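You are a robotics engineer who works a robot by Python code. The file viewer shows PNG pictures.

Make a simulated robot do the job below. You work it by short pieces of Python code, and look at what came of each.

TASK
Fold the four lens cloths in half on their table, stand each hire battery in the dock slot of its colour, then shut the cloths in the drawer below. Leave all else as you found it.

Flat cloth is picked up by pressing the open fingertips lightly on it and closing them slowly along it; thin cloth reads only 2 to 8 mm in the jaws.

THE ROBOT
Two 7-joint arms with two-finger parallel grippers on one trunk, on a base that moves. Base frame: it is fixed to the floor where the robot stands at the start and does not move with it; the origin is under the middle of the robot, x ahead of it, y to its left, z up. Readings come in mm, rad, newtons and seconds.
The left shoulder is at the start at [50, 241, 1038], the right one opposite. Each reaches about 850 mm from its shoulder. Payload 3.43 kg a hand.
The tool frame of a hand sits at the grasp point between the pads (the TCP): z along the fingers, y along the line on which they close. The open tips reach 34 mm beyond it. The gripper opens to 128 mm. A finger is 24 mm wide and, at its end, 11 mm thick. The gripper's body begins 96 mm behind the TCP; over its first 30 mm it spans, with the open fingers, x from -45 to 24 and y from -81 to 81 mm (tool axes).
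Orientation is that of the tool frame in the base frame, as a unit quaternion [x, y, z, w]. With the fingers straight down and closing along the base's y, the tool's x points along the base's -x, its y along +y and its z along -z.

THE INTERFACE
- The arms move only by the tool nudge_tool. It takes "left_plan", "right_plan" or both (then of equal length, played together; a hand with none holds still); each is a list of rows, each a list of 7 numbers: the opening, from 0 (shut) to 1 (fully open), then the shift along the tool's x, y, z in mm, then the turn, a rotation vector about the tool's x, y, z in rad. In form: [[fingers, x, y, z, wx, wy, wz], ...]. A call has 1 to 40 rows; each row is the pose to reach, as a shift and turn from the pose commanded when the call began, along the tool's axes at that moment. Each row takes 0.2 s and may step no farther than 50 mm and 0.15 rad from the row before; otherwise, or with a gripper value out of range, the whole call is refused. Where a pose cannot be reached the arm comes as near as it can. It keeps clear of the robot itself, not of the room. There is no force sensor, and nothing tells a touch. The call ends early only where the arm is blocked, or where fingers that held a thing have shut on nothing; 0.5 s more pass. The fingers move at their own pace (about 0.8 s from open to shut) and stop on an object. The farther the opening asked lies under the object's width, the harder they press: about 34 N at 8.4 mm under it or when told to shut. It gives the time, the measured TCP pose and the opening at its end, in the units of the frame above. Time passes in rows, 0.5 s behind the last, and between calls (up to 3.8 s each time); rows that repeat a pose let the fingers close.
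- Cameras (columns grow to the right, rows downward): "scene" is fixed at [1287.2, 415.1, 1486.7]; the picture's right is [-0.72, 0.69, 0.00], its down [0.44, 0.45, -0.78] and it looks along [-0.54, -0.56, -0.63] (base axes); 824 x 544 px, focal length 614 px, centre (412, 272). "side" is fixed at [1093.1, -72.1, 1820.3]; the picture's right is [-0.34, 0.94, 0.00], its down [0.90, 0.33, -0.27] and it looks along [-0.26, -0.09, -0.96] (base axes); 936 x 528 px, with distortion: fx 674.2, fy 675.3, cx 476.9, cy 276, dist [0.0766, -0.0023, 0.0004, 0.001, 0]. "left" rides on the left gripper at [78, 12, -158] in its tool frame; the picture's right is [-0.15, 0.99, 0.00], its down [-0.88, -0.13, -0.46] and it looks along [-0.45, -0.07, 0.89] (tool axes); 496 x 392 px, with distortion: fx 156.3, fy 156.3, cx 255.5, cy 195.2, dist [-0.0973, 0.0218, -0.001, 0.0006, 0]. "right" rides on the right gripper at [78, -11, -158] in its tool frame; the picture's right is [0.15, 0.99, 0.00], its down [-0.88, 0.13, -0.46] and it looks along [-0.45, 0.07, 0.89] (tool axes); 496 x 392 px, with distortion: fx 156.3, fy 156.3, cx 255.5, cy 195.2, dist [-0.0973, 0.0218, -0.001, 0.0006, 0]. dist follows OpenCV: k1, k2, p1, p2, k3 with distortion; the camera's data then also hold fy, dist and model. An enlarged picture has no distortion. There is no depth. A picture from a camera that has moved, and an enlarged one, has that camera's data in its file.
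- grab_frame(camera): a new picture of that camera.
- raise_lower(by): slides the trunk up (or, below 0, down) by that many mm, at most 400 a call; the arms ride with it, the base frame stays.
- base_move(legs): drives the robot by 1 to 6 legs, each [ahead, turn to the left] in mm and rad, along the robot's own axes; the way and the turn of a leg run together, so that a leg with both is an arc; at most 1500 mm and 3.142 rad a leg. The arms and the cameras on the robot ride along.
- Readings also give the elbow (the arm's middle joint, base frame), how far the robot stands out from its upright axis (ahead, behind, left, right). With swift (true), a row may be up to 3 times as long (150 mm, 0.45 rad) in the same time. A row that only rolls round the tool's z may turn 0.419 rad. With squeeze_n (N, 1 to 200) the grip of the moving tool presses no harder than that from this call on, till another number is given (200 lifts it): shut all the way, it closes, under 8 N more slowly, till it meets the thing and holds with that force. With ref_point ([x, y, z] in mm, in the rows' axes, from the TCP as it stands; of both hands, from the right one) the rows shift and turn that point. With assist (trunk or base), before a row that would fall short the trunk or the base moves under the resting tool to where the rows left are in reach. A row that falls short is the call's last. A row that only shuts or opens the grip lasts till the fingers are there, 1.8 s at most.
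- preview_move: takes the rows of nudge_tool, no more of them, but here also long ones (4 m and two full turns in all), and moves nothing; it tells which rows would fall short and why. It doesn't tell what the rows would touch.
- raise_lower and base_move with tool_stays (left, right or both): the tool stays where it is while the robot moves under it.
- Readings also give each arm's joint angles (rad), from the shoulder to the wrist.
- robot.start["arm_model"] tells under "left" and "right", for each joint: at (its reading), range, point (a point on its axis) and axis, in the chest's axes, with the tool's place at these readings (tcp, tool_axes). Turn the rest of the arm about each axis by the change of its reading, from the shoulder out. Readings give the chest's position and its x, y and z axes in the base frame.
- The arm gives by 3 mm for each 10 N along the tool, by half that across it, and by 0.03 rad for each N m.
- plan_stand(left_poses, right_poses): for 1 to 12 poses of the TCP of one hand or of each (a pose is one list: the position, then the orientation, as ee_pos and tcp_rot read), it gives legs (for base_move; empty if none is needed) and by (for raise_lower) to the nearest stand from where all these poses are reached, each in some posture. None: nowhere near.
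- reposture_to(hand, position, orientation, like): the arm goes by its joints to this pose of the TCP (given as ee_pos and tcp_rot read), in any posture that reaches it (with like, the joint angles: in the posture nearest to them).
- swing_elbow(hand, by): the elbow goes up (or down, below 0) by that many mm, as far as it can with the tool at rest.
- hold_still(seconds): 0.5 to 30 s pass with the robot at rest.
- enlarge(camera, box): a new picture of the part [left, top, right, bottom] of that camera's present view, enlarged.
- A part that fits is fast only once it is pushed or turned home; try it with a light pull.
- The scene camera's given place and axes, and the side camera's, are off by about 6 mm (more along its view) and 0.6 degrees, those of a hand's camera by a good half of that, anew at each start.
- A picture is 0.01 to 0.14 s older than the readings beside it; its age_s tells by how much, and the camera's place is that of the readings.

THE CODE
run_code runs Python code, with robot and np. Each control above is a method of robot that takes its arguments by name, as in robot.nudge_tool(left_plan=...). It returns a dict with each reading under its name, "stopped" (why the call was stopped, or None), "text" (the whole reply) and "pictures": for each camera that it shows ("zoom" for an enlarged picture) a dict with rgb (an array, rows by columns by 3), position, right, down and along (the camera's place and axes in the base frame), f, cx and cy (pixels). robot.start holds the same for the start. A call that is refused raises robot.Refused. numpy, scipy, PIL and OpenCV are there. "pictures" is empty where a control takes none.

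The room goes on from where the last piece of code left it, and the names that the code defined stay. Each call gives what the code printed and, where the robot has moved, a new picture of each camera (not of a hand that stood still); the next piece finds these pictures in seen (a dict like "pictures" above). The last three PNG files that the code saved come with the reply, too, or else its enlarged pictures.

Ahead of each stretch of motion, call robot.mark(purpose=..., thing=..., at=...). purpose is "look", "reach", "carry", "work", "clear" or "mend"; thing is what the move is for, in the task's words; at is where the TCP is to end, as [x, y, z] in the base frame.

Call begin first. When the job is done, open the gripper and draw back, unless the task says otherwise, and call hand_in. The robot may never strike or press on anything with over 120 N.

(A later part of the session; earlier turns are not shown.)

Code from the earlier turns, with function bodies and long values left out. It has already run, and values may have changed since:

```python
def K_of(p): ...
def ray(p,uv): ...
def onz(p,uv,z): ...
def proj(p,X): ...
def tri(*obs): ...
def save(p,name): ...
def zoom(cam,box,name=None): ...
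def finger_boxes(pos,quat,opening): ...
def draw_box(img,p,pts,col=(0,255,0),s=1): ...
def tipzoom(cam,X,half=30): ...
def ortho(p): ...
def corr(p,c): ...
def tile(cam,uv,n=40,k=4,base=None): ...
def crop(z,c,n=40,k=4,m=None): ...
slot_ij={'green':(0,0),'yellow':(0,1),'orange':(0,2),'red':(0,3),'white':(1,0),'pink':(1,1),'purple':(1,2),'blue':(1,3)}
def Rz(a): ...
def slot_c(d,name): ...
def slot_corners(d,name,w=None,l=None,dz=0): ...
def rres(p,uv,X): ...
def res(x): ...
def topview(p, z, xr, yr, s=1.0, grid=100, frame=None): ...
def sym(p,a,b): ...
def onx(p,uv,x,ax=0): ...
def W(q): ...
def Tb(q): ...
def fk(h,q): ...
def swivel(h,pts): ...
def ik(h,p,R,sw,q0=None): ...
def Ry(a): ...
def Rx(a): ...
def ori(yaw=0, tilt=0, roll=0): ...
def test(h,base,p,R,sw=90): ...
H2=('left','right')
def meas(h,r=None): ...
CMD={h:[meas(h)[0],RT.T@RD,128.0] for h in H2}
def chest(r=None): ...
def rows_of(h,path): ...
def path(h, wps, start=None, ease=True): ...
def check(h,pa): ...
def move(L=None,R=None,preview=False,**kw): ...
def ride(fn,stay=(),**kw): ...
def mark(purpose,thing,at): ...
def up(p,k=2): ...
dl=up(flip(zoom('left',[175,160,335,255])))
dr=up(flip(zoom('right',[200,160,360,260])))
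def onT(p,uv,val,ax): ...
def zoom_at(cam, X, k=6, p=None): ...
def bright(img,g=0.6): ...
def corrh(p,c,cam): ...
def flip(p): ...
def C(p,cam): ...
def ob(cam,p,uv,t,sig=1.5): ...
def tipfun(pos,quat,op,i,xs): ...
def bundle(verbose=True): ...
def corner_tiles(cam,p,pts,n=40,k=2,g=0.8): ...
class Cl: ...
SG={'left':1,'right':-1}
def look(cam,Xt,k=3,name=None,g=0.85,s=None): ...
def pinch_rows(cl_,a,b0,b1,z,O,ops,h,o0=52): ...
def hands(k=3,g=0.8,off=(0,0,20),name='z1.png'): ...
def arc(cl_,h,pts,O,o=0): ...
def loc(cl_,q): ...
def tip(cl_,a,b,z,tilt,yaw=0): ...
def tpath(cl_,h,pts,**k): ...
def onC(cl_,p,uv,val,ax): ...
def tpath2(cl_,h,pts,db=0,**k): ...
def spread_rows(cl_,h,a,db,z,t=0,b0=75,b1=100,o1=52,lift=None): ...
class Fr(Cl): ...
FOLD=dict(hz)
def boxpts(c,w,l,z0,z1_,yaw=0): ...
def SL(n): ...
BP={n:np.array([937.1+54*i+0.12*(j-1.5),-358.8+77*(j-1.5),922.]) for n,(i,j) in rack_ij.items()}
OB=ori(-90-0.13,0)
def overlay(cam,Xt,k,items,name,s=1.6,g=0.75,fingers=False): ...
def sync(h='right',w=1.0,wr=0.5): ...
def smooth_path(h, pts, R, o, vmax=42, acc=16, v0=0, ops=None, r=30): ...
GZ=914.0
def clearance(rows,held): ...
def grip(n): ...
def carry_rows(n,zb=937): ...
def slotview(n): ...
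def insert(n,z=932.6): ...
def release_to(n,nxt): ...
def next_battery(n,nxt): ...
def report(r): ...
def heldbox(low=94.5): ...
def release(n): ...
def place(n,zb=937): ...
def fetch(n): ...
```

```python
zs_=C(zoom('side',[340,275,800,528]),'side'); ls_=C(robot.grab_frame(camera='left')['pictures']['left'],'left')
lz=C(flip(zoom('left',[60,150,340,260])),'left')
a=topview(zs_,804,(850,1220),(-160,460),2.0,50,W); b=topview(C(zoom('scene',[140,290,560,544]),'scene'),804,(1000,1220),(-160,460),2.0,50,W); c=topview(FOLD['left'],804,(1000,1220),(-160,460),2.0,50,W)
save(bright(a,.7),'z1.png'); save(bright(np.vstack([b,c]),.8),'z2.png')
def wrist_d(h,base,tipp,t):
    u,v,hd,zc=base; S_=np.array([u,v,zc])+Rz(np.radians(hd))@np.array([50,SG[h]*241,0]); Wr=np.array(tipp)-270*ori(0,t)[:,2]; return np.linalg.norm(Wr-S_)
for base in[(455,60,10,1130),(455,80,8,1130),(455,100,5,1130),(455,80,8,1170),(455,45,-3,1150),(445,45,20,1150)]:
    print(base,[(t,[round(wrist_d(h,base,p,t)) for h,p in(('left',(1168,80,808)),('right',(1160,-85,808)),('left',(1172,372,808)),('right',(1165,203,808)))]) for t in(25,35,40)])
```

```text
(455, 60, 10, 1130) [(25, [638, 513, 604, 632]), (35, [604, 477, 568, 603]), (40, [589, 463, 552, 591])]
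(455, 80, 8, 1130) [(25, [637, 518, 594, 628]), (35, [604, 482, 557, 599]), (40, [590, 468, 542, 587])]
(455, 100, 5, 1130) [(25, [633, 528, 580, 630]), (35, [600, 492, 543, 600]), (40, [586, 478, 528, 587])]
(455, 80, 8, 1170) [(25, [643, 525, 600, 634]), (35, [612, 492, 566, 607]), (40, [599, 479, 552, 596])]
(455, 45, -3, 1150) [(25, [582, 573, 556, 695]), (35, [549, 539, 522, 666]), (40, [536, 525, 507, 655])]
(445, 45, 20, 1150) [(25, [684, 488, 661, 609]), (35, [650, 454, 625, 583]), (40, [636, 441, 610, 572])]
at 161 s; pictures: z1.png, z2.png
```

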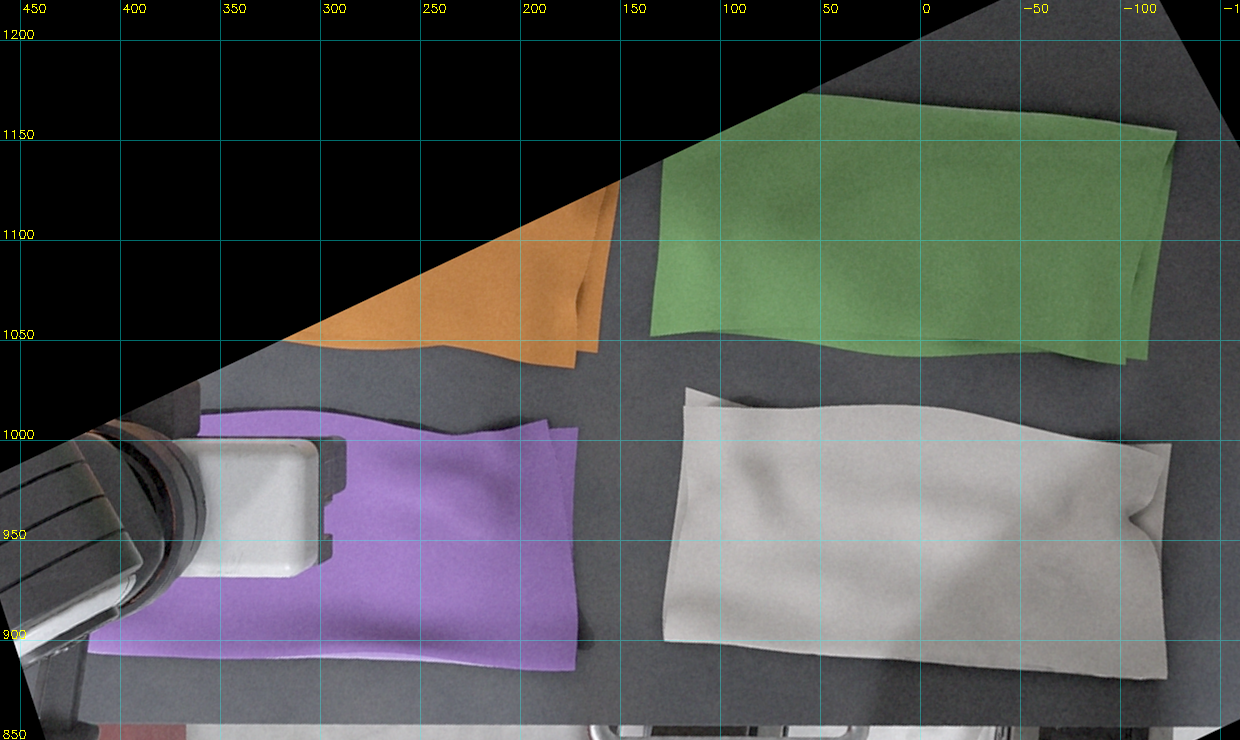

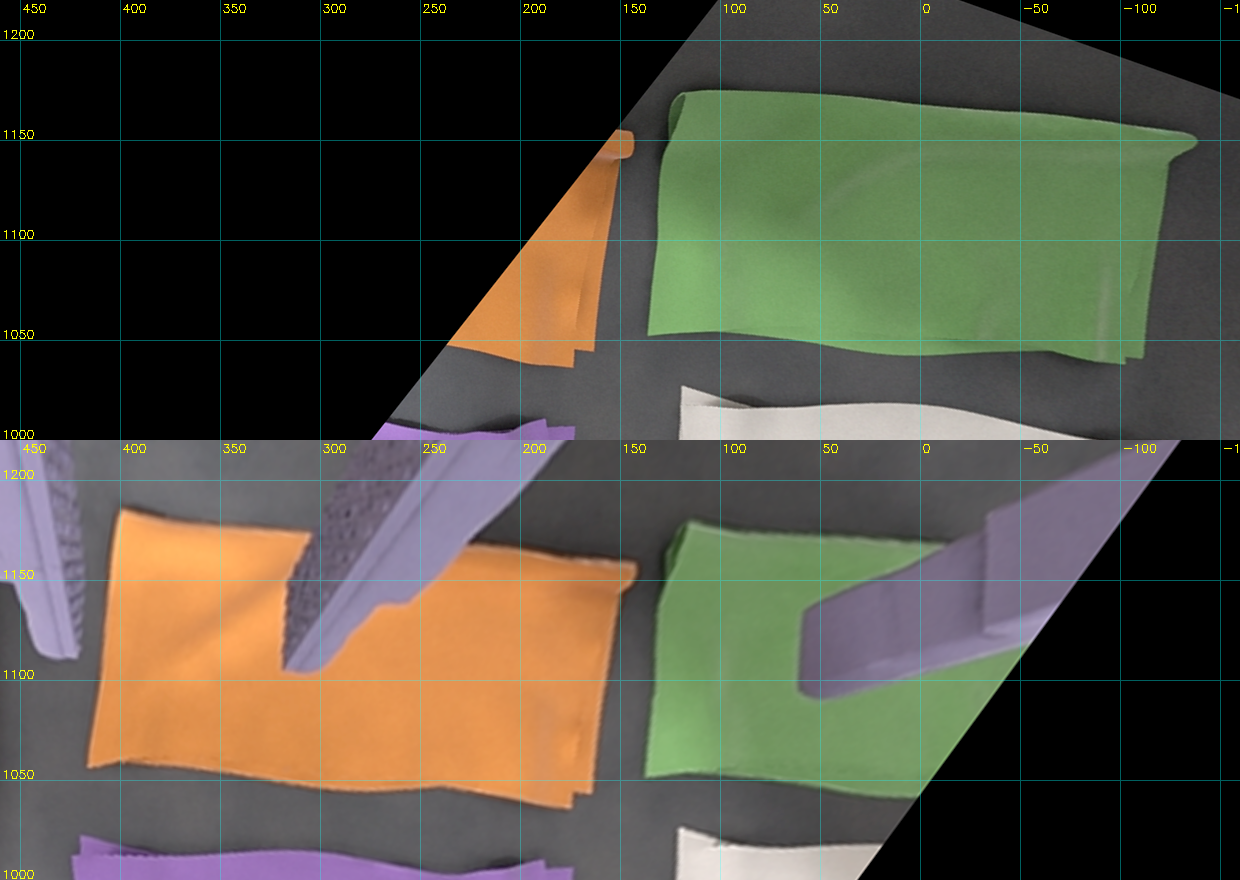

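```python
ACTIVE=['left','right']
release('orange'); sync('left',1,.3)
p=CMD['right'][0].copy()
mark('reach','drawer handle',(826,100,748))
pR=path('right',[(4,[p[0],p[1],1012],OB,32),(3,[1095,-262,1008],ori(-94),32),(7,(1000,-50,935),ori(-106),32)])
pL=path('left',[(4,None,None,52),(10,(1152,118,955),ori(-16),52)])
print(clearance(pR,None)); move(pL,pR,preview=True)
r=move(pL,pR)
za_,a=overlay('scene',(1175,-360,900),3.2,[boxpts(SL(n),16,55,876,944.5) for n in slot_ij],'z1.png',1.5)
```

```text
L [1001.2  295.8  954.2] d [ 1.2  0.8 -0.8] rot [2. 8. 4.] open 52.2 elbow [ 836.  546. 1180.] t 161.4
R [1148.3 -321.8  936.1] d [0.7 0.  0.4] rot [-0. -3. -0.] open 31.6 elbow [ 883. -461. 1191.] t 161.4
chest [ 661.    17.6 1172.3] hd -7.42 out [600.0, 280.0, 610.0, 510.0]
(np.float64(8.5), 'orange', array([1148., -322.,  939.]))
{'left': (np.float64(34.5), 0.041), 'right': (np.float64(46.5), 0.04)} every row is in reach
L [1151.5  117.4  954.8] d [-0.5 -0.6 -0.2] rot [1. 6. 5.] open 52.2 elbow [1020.  387. 1201.] t 164.8
R [1000.5  -49.8  935. ] d [0.5 0.2 0. ] rot [ 4. -2.  8.] open 31.6 elbow [ 964. -345. 1211.] t 164.8
chest [ 660.9   17.6 1171.5] hd -7.42 out [520.0, 280.0, 480.0, 380.0]
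at 165 s; pictures: scene, right, left, side, z1.png
```

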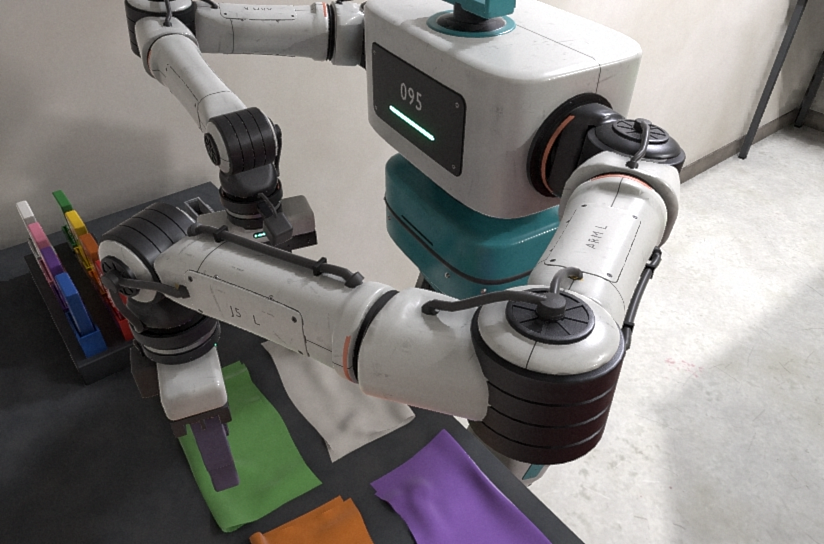

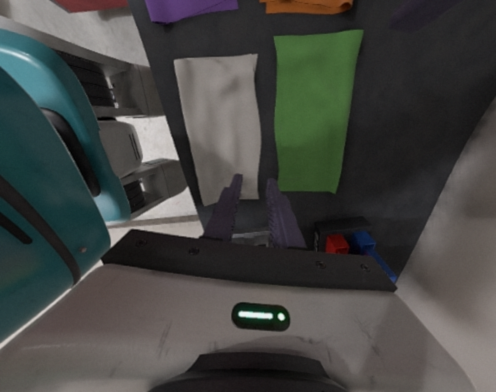

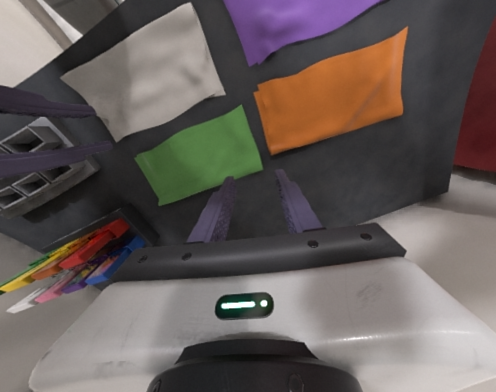

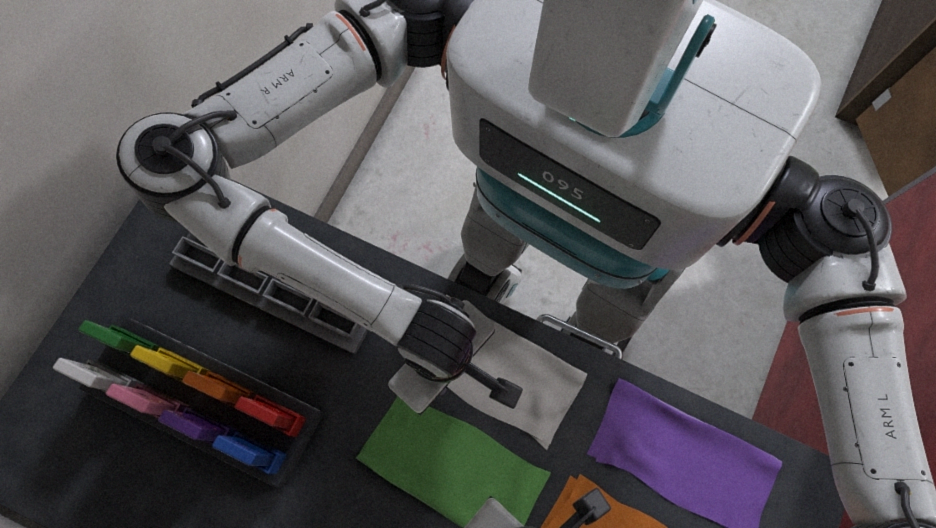

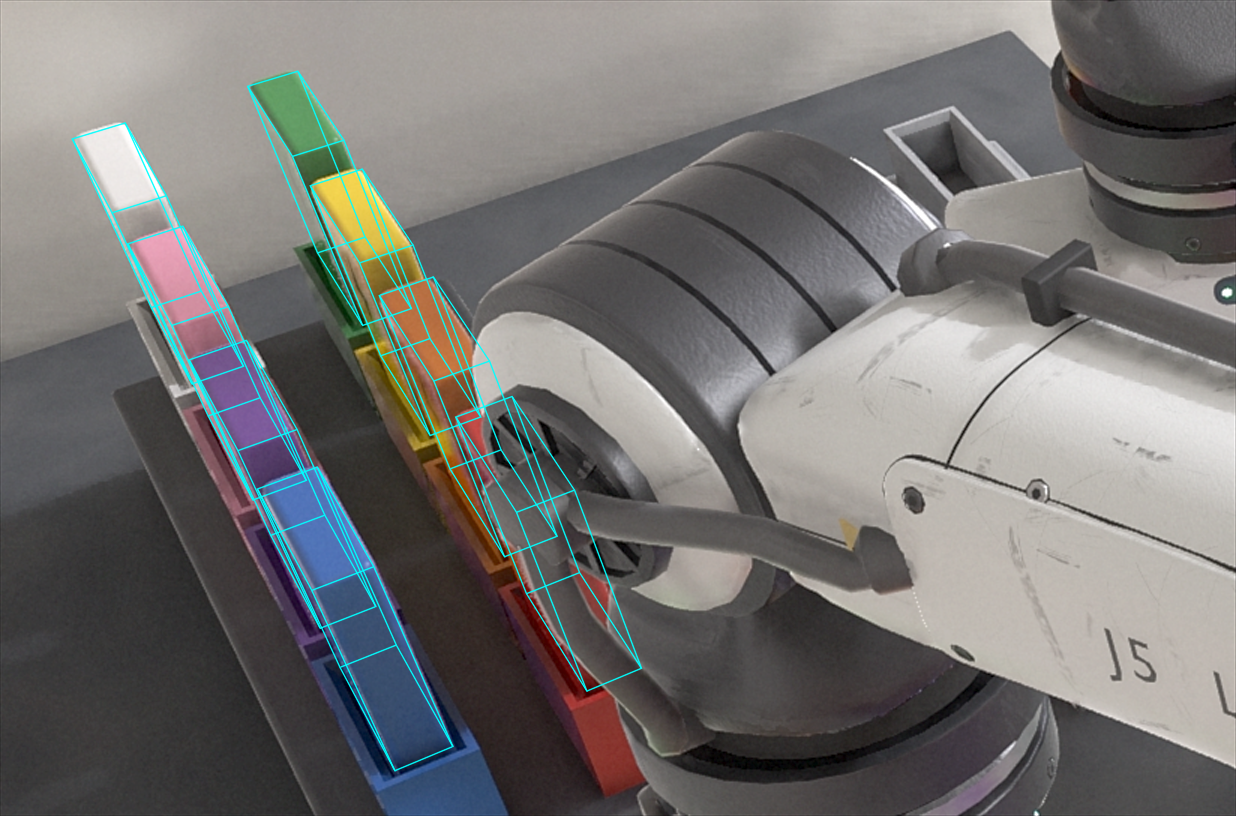

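```python
r=ride(robot.base_move,legs=[[-211,-0.258],[0,0.536]])
hz={h:C(robot.grab_frame(camera=h)['pictures'][h],h) for h in H2}
zq,_=overlay('right',(835,100,730),3.5,[boxpts((830,100),11,146,724.5,735.5),boxpts((868,99),16,478,700,777)],'z1.png',2)
zq2,_=overlay('side',(835,100,730),6,[boxpts((830,100),11,146,724.5,735.5)],'z2.png',1.2)
```

```text
L [905.3 300.8 954.6] d [-0.7 -0.6  0.3] rot [7. 4. 3.] open 52.2 elbow [ 703.  524. 1205.] t 168.0
R [806.7  98.3 934.6] d [0.7 0.1 0.3] rot [ 3. -1. -3.] open 31.6 elbow [ 853. -196. 1210.] t 168.0
chest [ 461.4   70.  1170.8] hd 8.51 out [520.0, 280.0, 480.0, 380.0]
at 168 s; pictures: scene, right, left, side, z1.png, z2.png
```

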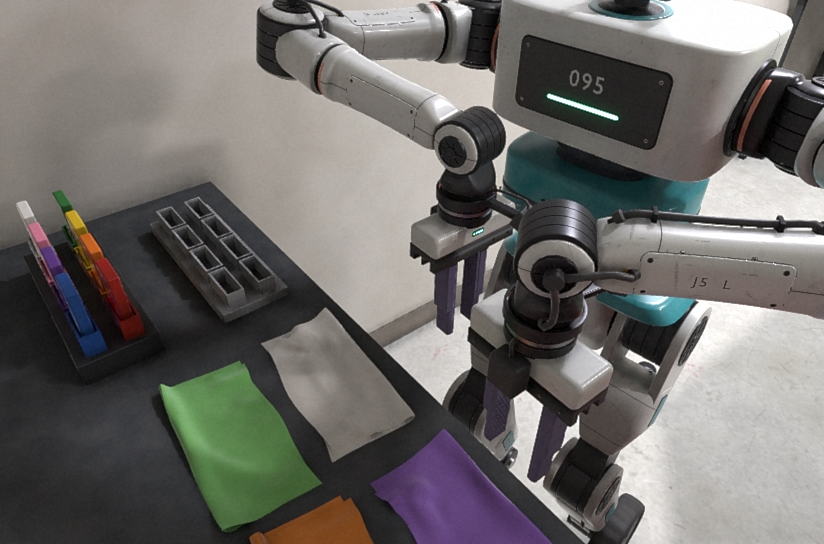

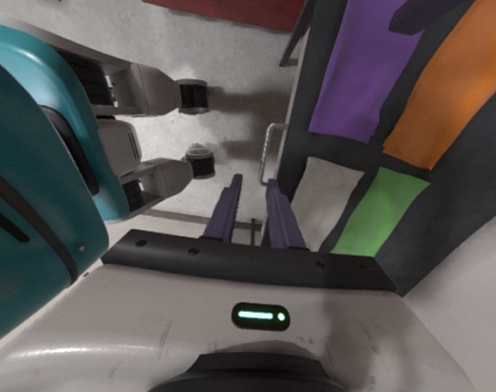

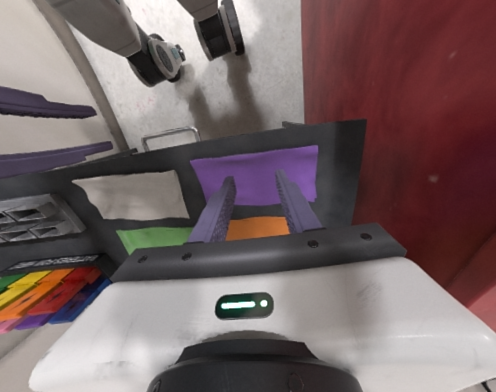

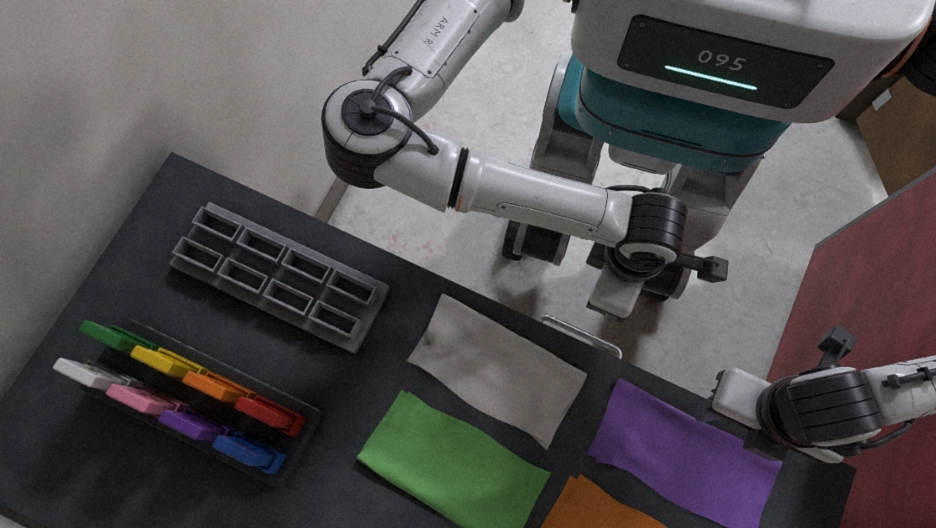

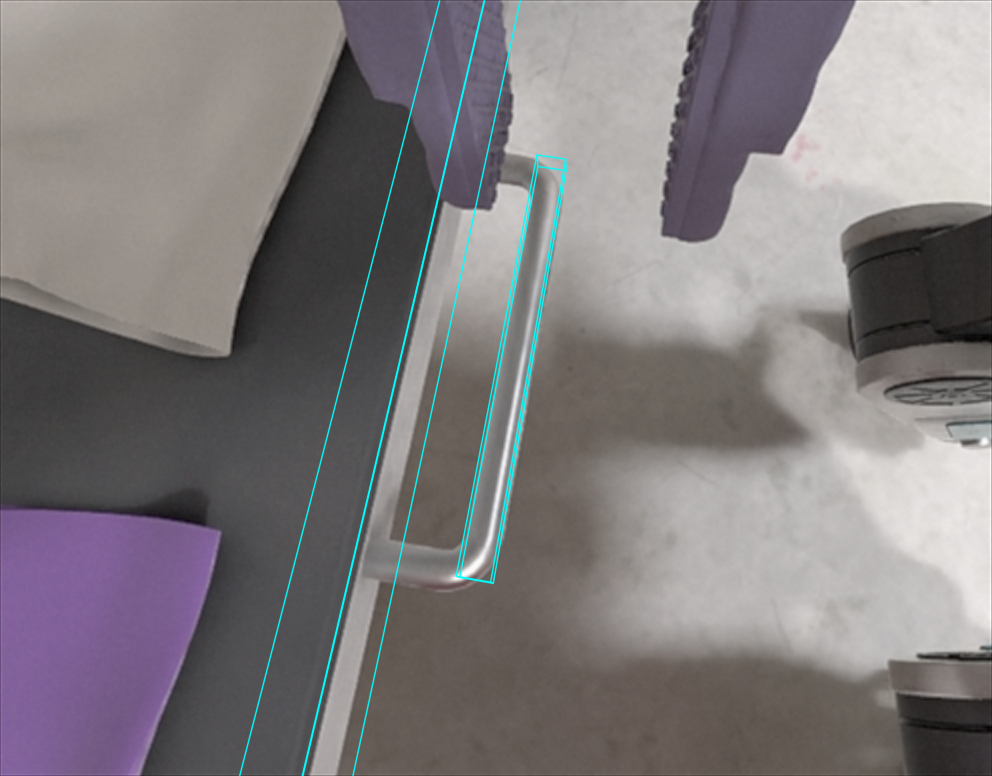

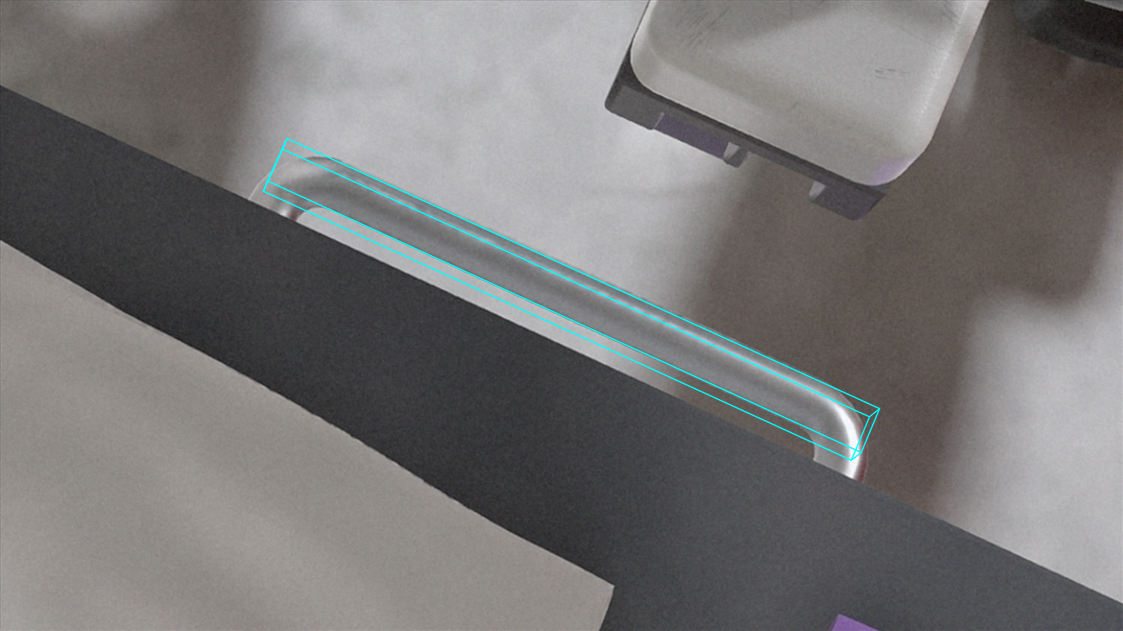

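```python
def plane(p,a,b):
    r=Tb(ray(p,[a,b])); n=np.cross(r[0],r[1]); n/=np.linalg.norm(n); return n,n@Tb(p['position'])
def line_at(pls,v):
    A=np.array([[n[0],n[2]] for n,d in pls]); b=np.array([d-n[1]*v for n,d in pls]); return np.linalg.lstsq(A,b,rcond=None)[0]
dlc,drc=C(dl,'left'),C(dr,'right')
pls=[plane(zq,(544,215),(479,530)),plane(zq2,(380,207),(780,391)),plane(dlc,(520,514),(610,509)),plane(drc,(420,492),(580,523))]
print('bar',line_at(pls,50),line_at(pls,150),line_at(pls[:2],100))
pls=[plane(zq,(461,215),(336,776)),plane(dlc,(370,532),(920,494)),plane(drc,(225,458),(780,570))]
print('front lower edge',line_at(pls,0),line_at(pls,200))
print('table edge',onT(zq,[(440,215),(304,770)],777,2),onT(zq2,[(0,87),(1100,593)],800,2))
def HO(t): return Ry(-np.radians(t))@ori(-90,0)
def hpose(u,t,z=730,depth=14):  # bar 'depth' mm short of the fingertips
    O=HO(t); return np.array([u,100,z])-(34-depth)*O[:,2],O
seq=[(*hpose(815,14,775),28),(*hpose(831,14),28),(*hpose(831,14),0),(*hpose(730,3),0),(*hpose(631,-10),0),(*hpose(631,-10,830),28)]
move(R=seq,preview=True)
```

```text
bar [828.8 728.8] [829.9 728.5] [829.8 733.7]
front lower edge [865.6 695.8] [865.9 695.4]
table edge [[858.   70.8 777. ]
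 [859.9 224.1 777. ]] [[856.6 -32.9 800. ]
 [857.  221.5 800. ]]
{'right': (np.float64(139.9), 0.244)} right hand would fall short: row 6 (row 6: the arm would meet the robot's body; short by 85.0 mm and 0.0 rad; no clear posture reaches the last pose from here; it does with the base -100.0 mm ahead and 0.0 to the left; it does with the tool turned by [0.017, 0.262, 0.0] rad about the base axes; with assist the robot looks for a place from which the rows are in reach)
at 168 s; pictures: scene, side
```

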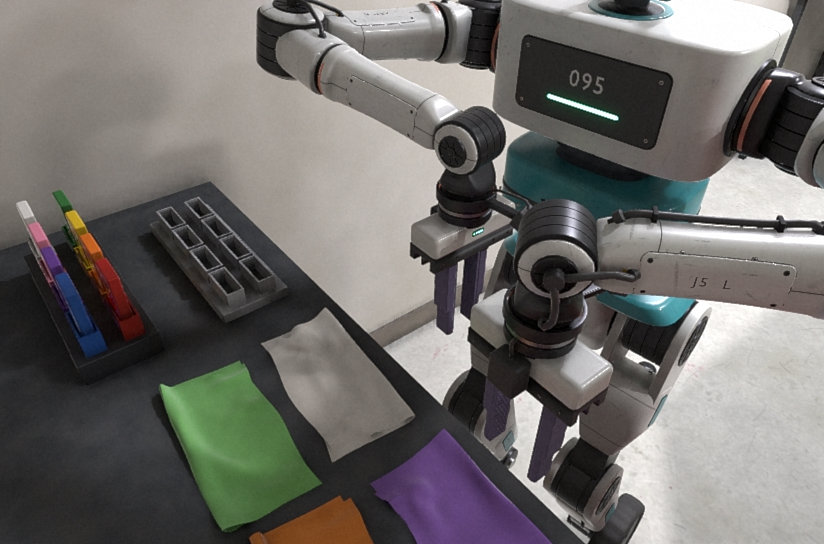

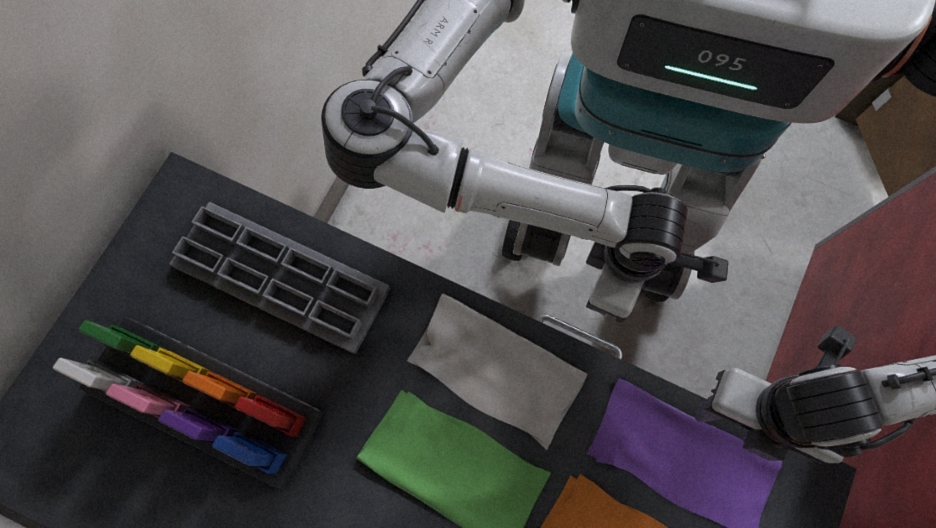

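```python
def tipP(u,z,t,v=100): O=HO(t); return np.array([u,v,z])-34*O[:,2],O
UB=645
seq=[(*hpose(818,12,772),24),(*hpose(829.5,12),24),(*hpose(829.5,12),0),(*hpose(740,3),0),(*hpose(UB,-6),0),(*hpose(UB,-6),20),(*tipP(UB-2,735,-9),20),(*tipP(UB-1,758,-16),20),(*tipP(UB+4,788,-20),20),(*tipP(UB+60,830,-12),30)]
move(R=seq,preview=True)
# finger outline against the table edge and the drawer front
def fclear(p,O,o,corners):
    best=1e9
    for c in corners:
        q=O.T@(np.array([c[0],p[1],c[1]])-p); y=abs(q[1]); zt=q[2]
        for y0,y1,z0,z1_ in((o/2,o/2+11,-6,34),(o/2,o/2+17.5,-96,-3)):
            best=min(best,np.hypot(max(0,y0-y,y-y1),max(0,z0-zt,zt-z1_)))
    return round(best,1)
for k,(p,O,o) in enumerate(seq):
    d=0 if k<3 else (829.5-740 if k==3 else 829.5-UB)
    print(k,fclear(p,O,max(o,11),[(857,777),(857,800)]+[(865.7-d,zz) for zz in range(696,778,3)]))
```

```text
{'right': (np.float64(142.9), 0.21)} every row is in reach
0 14.9
1 7.2
2 13.7
3 14.5
4 8.1
5 3.6
6 3.7
7 9.0
8 13.0
9 56.9
at 168 s; pictures: scene, side
```

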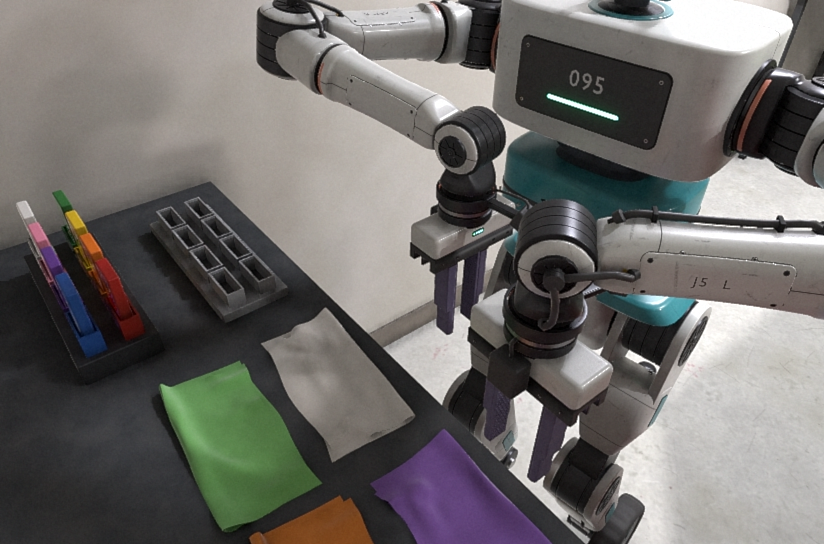

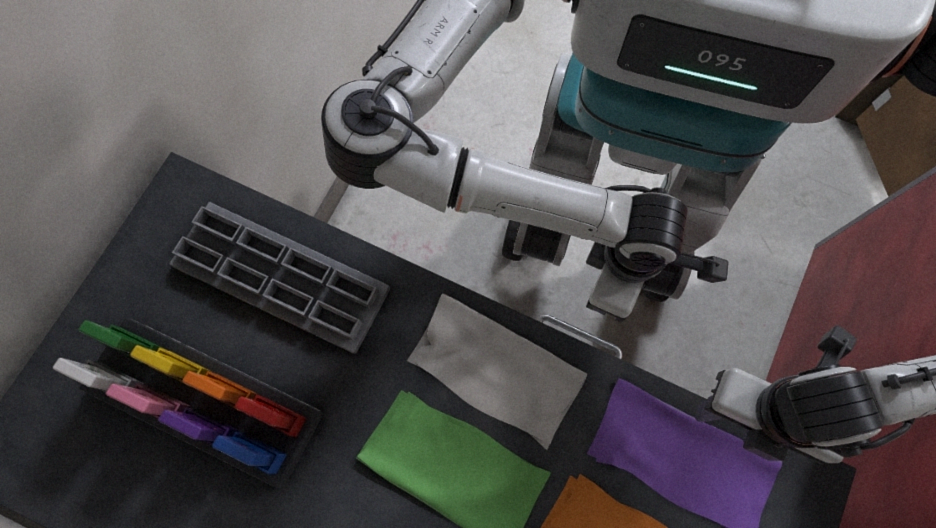

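```python
for t in(-2,-4):
    move(R=[(*hpose(829.5,12),0),(*hpose(740,3),0),(*hpose(UB,t),0),(*tipP(UB-2,735,-7),20),(*tipP(UB-1,758,-15),20),(*tipP(UB+4,788,-18),20)],preview=True)
sync('right',1,.3)
mark('reach','drawer handle',hpose(829.5,12)[0])
pR=path('right',[(6,*hpose(819,12,780),24),(4,*hpose(829.5,12),24)]); pR.append((*hpose(829.5,12),0))
print(check('right',pR),[fclear(p,O,o,[(857,777),(857,800)]+[(865.7,zz) for zz in range(696,778,3)]) for p,O,o in pR])
r=move(R=pR)
zq,_=overlay('right',(835,100,730),3.5,[],'z1.png',1.6)
```

```text
{'right': (np.float64(185.7), 0.21)} every row is in reach
{'right': (np.float64(185.7), 0.21)} every row is in reach
(np.float64(30.4), 0.051) [np.float64(95.9), np.float64(77.0), np.float64(51.4), np.float64(25.2), np.float64(16.0), np.float64(13.5), np.float64(12.7), np.float64(7.9), np.float64(7.4), np.float64(7.2), np.float64(19.2)]
L [905.1 301.3 954.6] d [-1.  -0.1  0.3] rot [7. 4. 3.] open 52.2 elbow [ 703.  524. 1206.] t 171.1
R [824.7 101.  749.2] d [-0.6  1.  -0.4] rot [-2. -2. -2.] open 11.6 elbow [ 853. -155. 1116.] t 171.1
chest [ 461.3   70.4 1170.9] hd 8.54 out [520.0, 280.0, 480.0, 340.0]
at 171 s; pictures: scene, right, side, z1.png
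```

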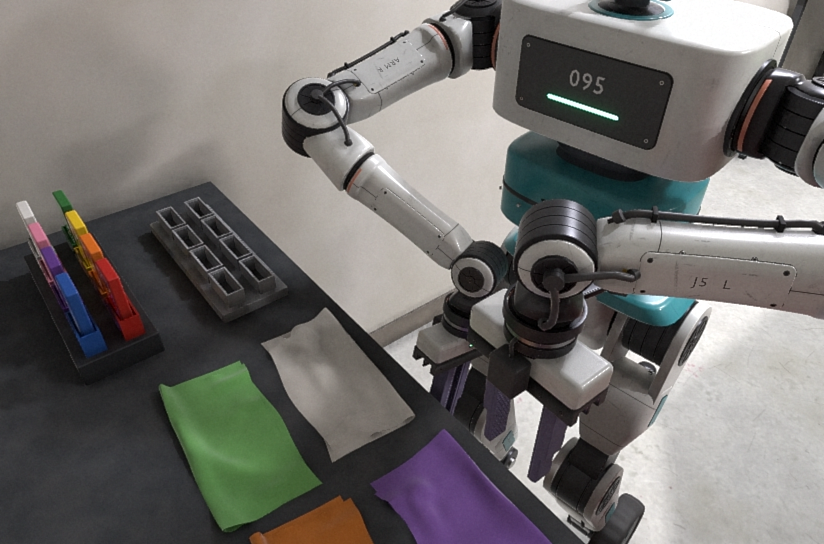

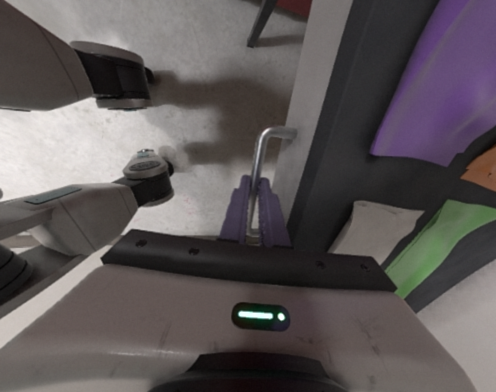

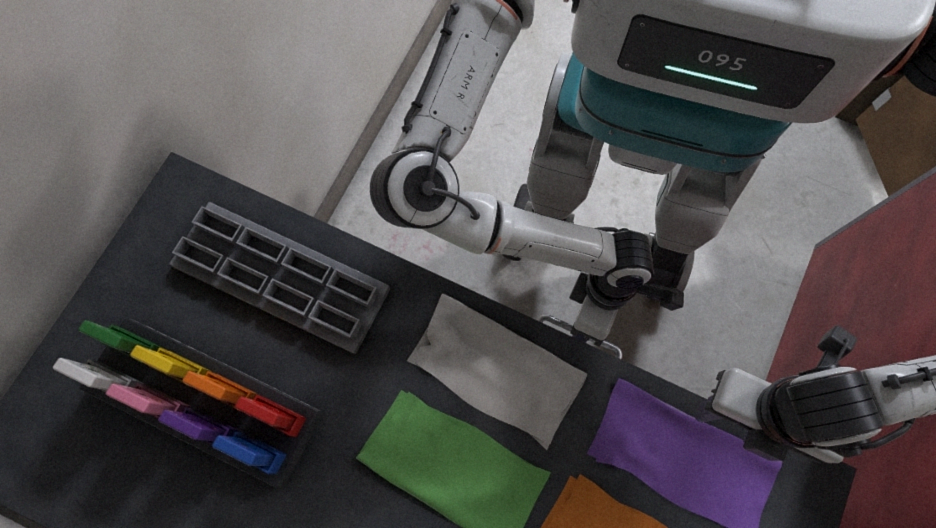

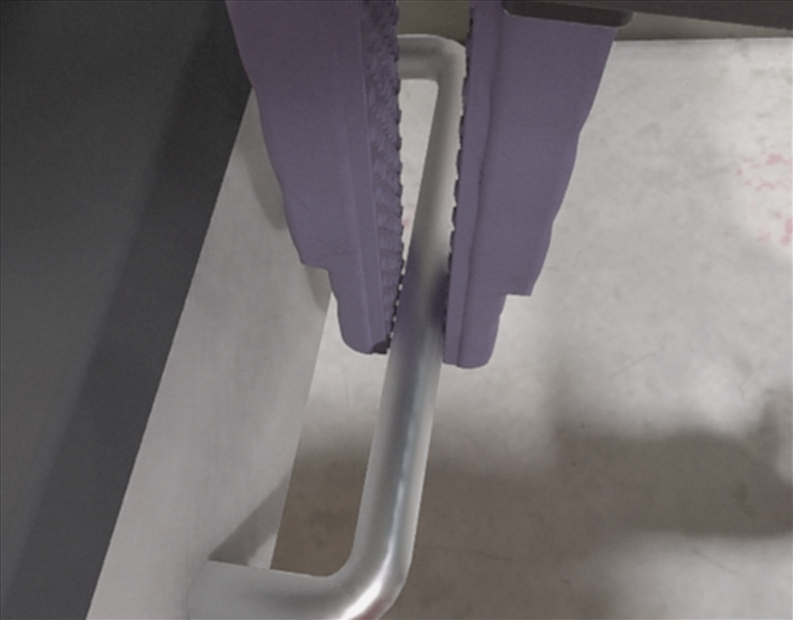

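```python
mark('work','drawer',hpose(UB,-3)[0])
r=move(R=[(*hpose(826,12),0),(*hpose(822,11.5),0)])
d=meas('right')[0]-CMD['right'][0]
if abs(d[0])<3.5:
    us=822+(UB-822)*(1-np.cos(np.linspace(0,np.pi,13)[1:]))/2
    pR=[(*hpose(u,11.5-14.5*(822-u)/(822-UB)),0) for u in us]
    r=move(R=pR)
zq,_=overlay('side',(760,100,730),2.2,[],'z1.png',1.4)
```

```text
L [905.2 301.4 954.6] d [-0.9  0.   0.3] rot [7. 4. 3.] open 52.2 elbow [ 703.  524. 1206.] t 171.9
R [819.2 101.  749.2] d [ 1.2  1.  -0.4] rot [-11.  -2.  -2.] open 11.6 elbow [ 853. -154. 1115.] t 171.9
chest [ 461.5   70.5 1170.9] hd 8.54 out [520.0, 280.0, 480.0, 340.0]
L [905.2 301.4 954.5] d [-0.9  0.   0.2] rot [7. 4. 3.] open 52.2 elbow [ 703.  524. 1205.] t 174.5
R [646.2 101.4 750.7] d [0.2 1.4 0.7] rot [-11.   5.  -7.] open 11.6 elbow [ 839. -124. 1070.] t 174.5
chest [ 461.5   70.5 1170.8] hd 8.54 out [520.0, 280.0, 480.0, 320.0]
at 175 s; pictures: scene, right, side, z1.png
```

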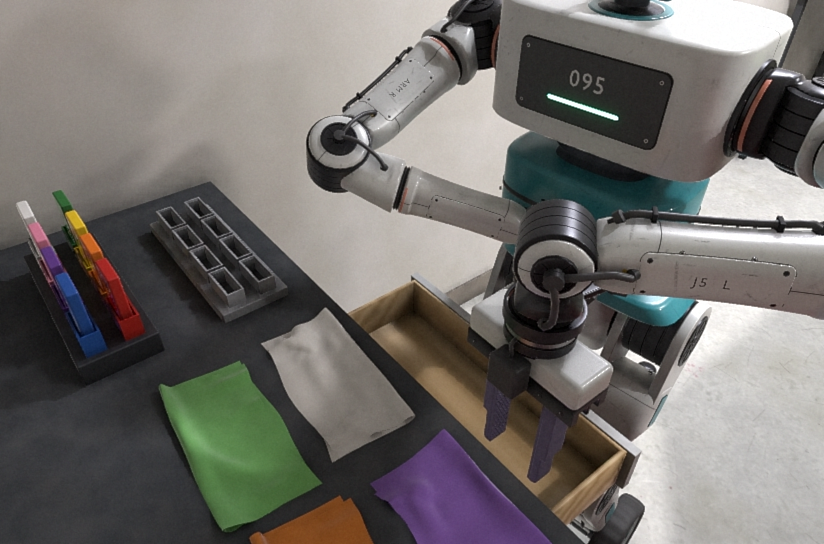

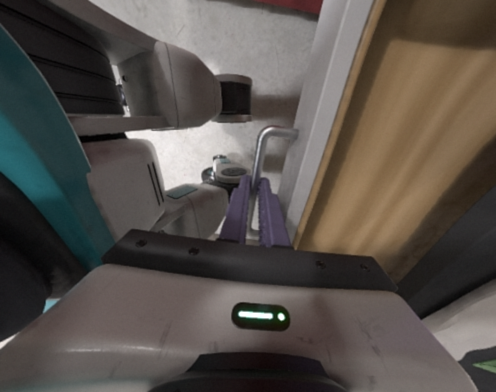

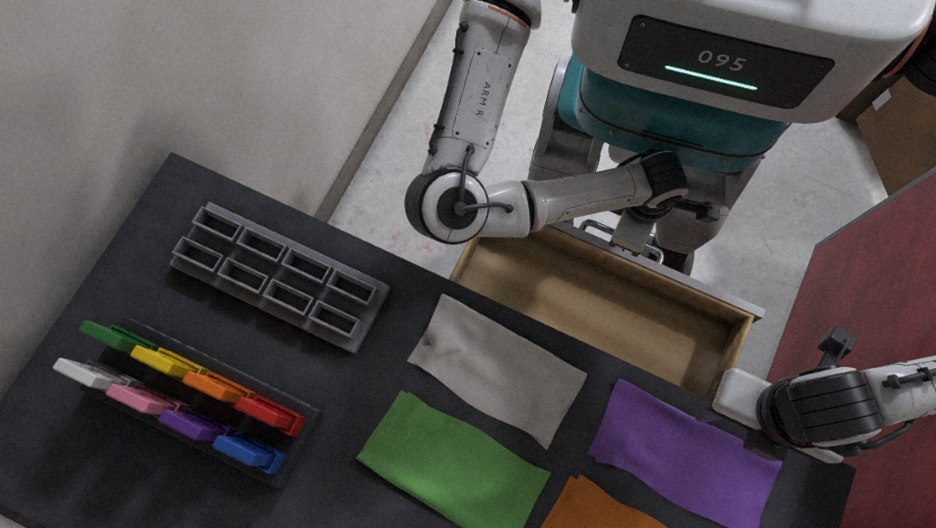

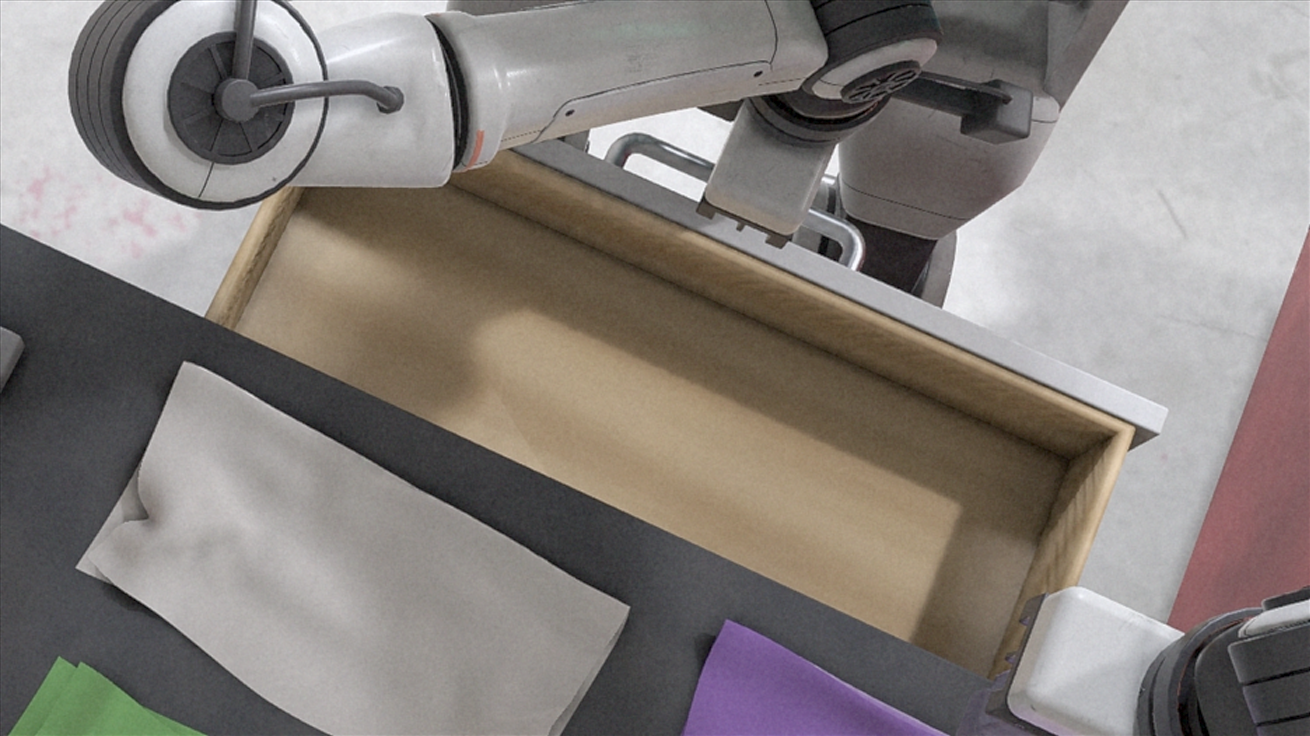

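```python
sA,_=overlay('scene',(720,290,740),5,[],'z1.png',1.3,0.8); sB,_=overlay('scene',(720,-100,740),5,[],'z2.png',1.3,0.7); dA,_=overlay('side',(720,290,740),6,[],'z3.png',1.2,0.7)
```

```text
at 175 s; pictures: z1.png, z2.png, z3.png
```

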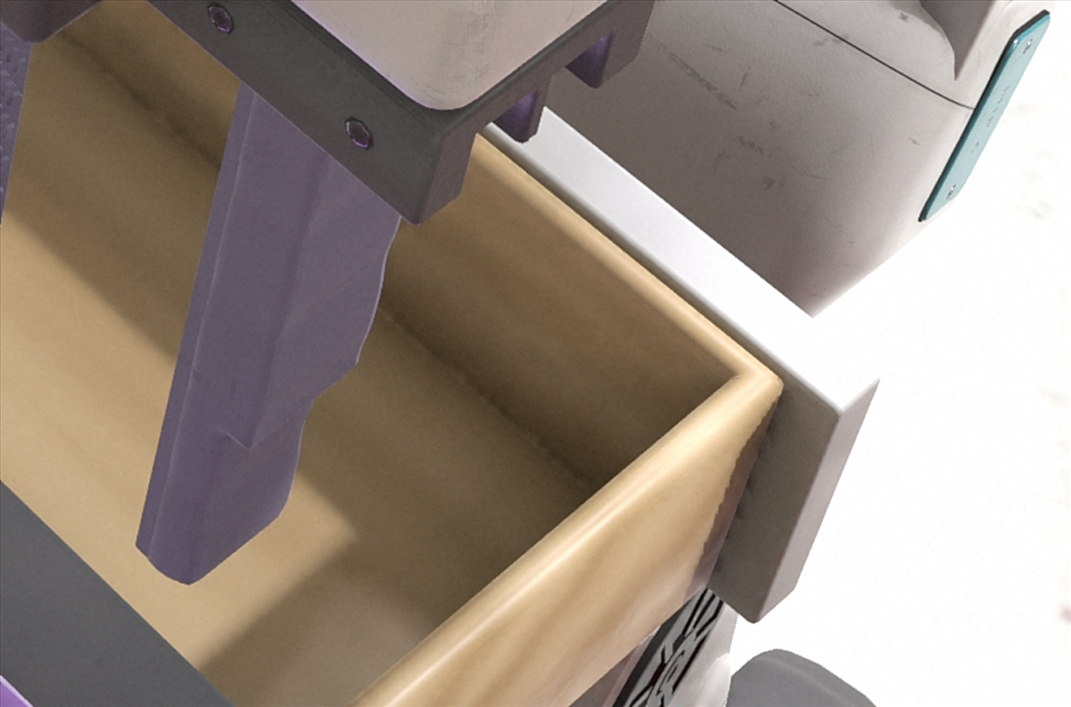

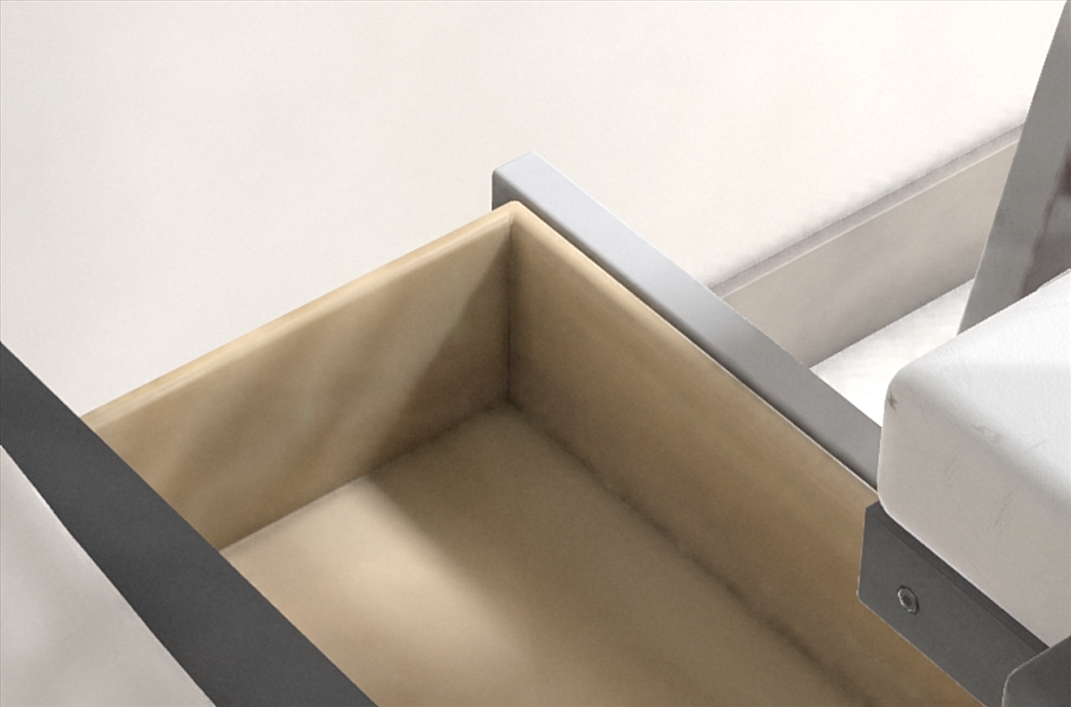

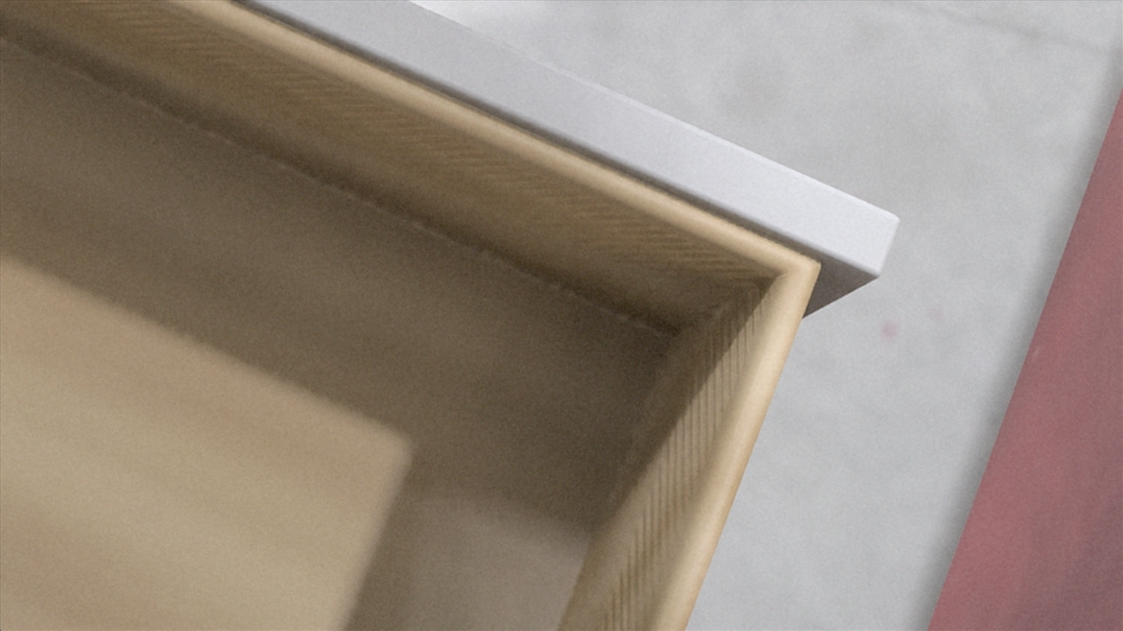

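```python
for nme,a_,b_ in(('inner top corner',(739,376),(784,273)),('outer top corner',(783,381),(821,263)),('front panel inner',(839,414),(880,275)),('front panel outer',(880,379),(901,218))):
    X,e=tri((sA,a_),(dA,b_)); print(nme,Tb(X),e)
Xc=Tb(tri((sA,(739,376)),(dA,(784,273)))[0])
print('floor at wall',onT(dA,[(680,332),(330,188)],Xc[0],0),onT(sA,[(430,352),(585,484)],Xc[0],0),onT(sB,[(509,398),(780,636),(511,222)],Xc[0],0))
print('floor at side',onT(dA,[(680,332),(560,625)],Xc[1],1))
```

```text
inner top corner [703.8 324.  772.6] [0.2, 0.2]
outer top corner [698.3 330.6 773.3] [0.0, 0.0]
front panel inner [695.8 342.8 773.7] [0.3, 0.3]
front panel outer [681.5 342.9 773.3] [0.4, 0.4]
floor at wall [[703.8 324.2 709.4]
 [703.8 239.9 702.3]] [[703.8 256.5 705.6]
 [703.8 300.5 705.8]] [[ 703.8 -120.6  707.7]
 [ 703.8   -4.2  705.5]
 [ 703.8 -120.8  773.1]]
floor at side [[704.  324.  710. ]
 [778.1 324.  702.4]]
at 175 s; pictures: none, as the robot has not moved
```

```python
for ub,t0,t1,t2,t3 in((625,-6,-9,-17,-22),(625,-7,-10,-19,-25),(630,-6,-9,-17,-22)):
    seq=[(*hpose(ub,t0),0),(*hpose(ub,t0),18),(*tipP(ub-2,735,t1),18),(*tipP(ub-1,758,t2),18),(*tipP(ub+3,788,t3),18),(*tipP(ub+60,830,-14),30)]
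    move(R=seq,preview=True)
    print([fclear(p,O,max(o,11),[(ub+36.2,zz) for zz in range(696,775,3)]+[(ub+58,773)]) for p,O,o in seq])
```

```text
{'right': (np.float64(68.1), 0.14)} right hand would fall short: row 3, 4, 5, 6 (row 3: the arm would meet the robot's body; short by 3.0 mm and 0.017 rad; another posture of the arm reaches the last pose; with assist the robot looks for a place from which the rows are in reach)
[np.float64(8.4), np.float64(4.9), np.float64(5.1), np.float64(10.9), np.float64(16.0), np.float64(55.9)]
{'right': (np.float64(67.4), 0.192)} right hand would fall short: row 3, 4, 5, 6 (row 3: the arm would meet the robot's body; short by 3.0 mm and 0.017 rad; another posture of the arm reaches the last pose; with assist the robot looks for a place from which the rows are in reach)
[np.float64(7.6), np.float64(4.1), np.float64(4.3), np.float64(10.0), np.float64(16.0), np.float64(55.9)]
{'right': (np.float64(68.1), 0.14)} right hand would fall short: row 3, 4, 5, 6 (row 3: the arm would meet the robot's body; short by 3.0 mm and 0.017 rad; another posture of the arm reaches the last pose; with assist the robot looks for a place from which the rows are in reach)
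[np.float64(8.4), np.float64(4.9), np.float64(5.1), np.float64(10.9), np.float64(16.0), np.float64(55.9)]
at 175 s; pictures: scene, side
```

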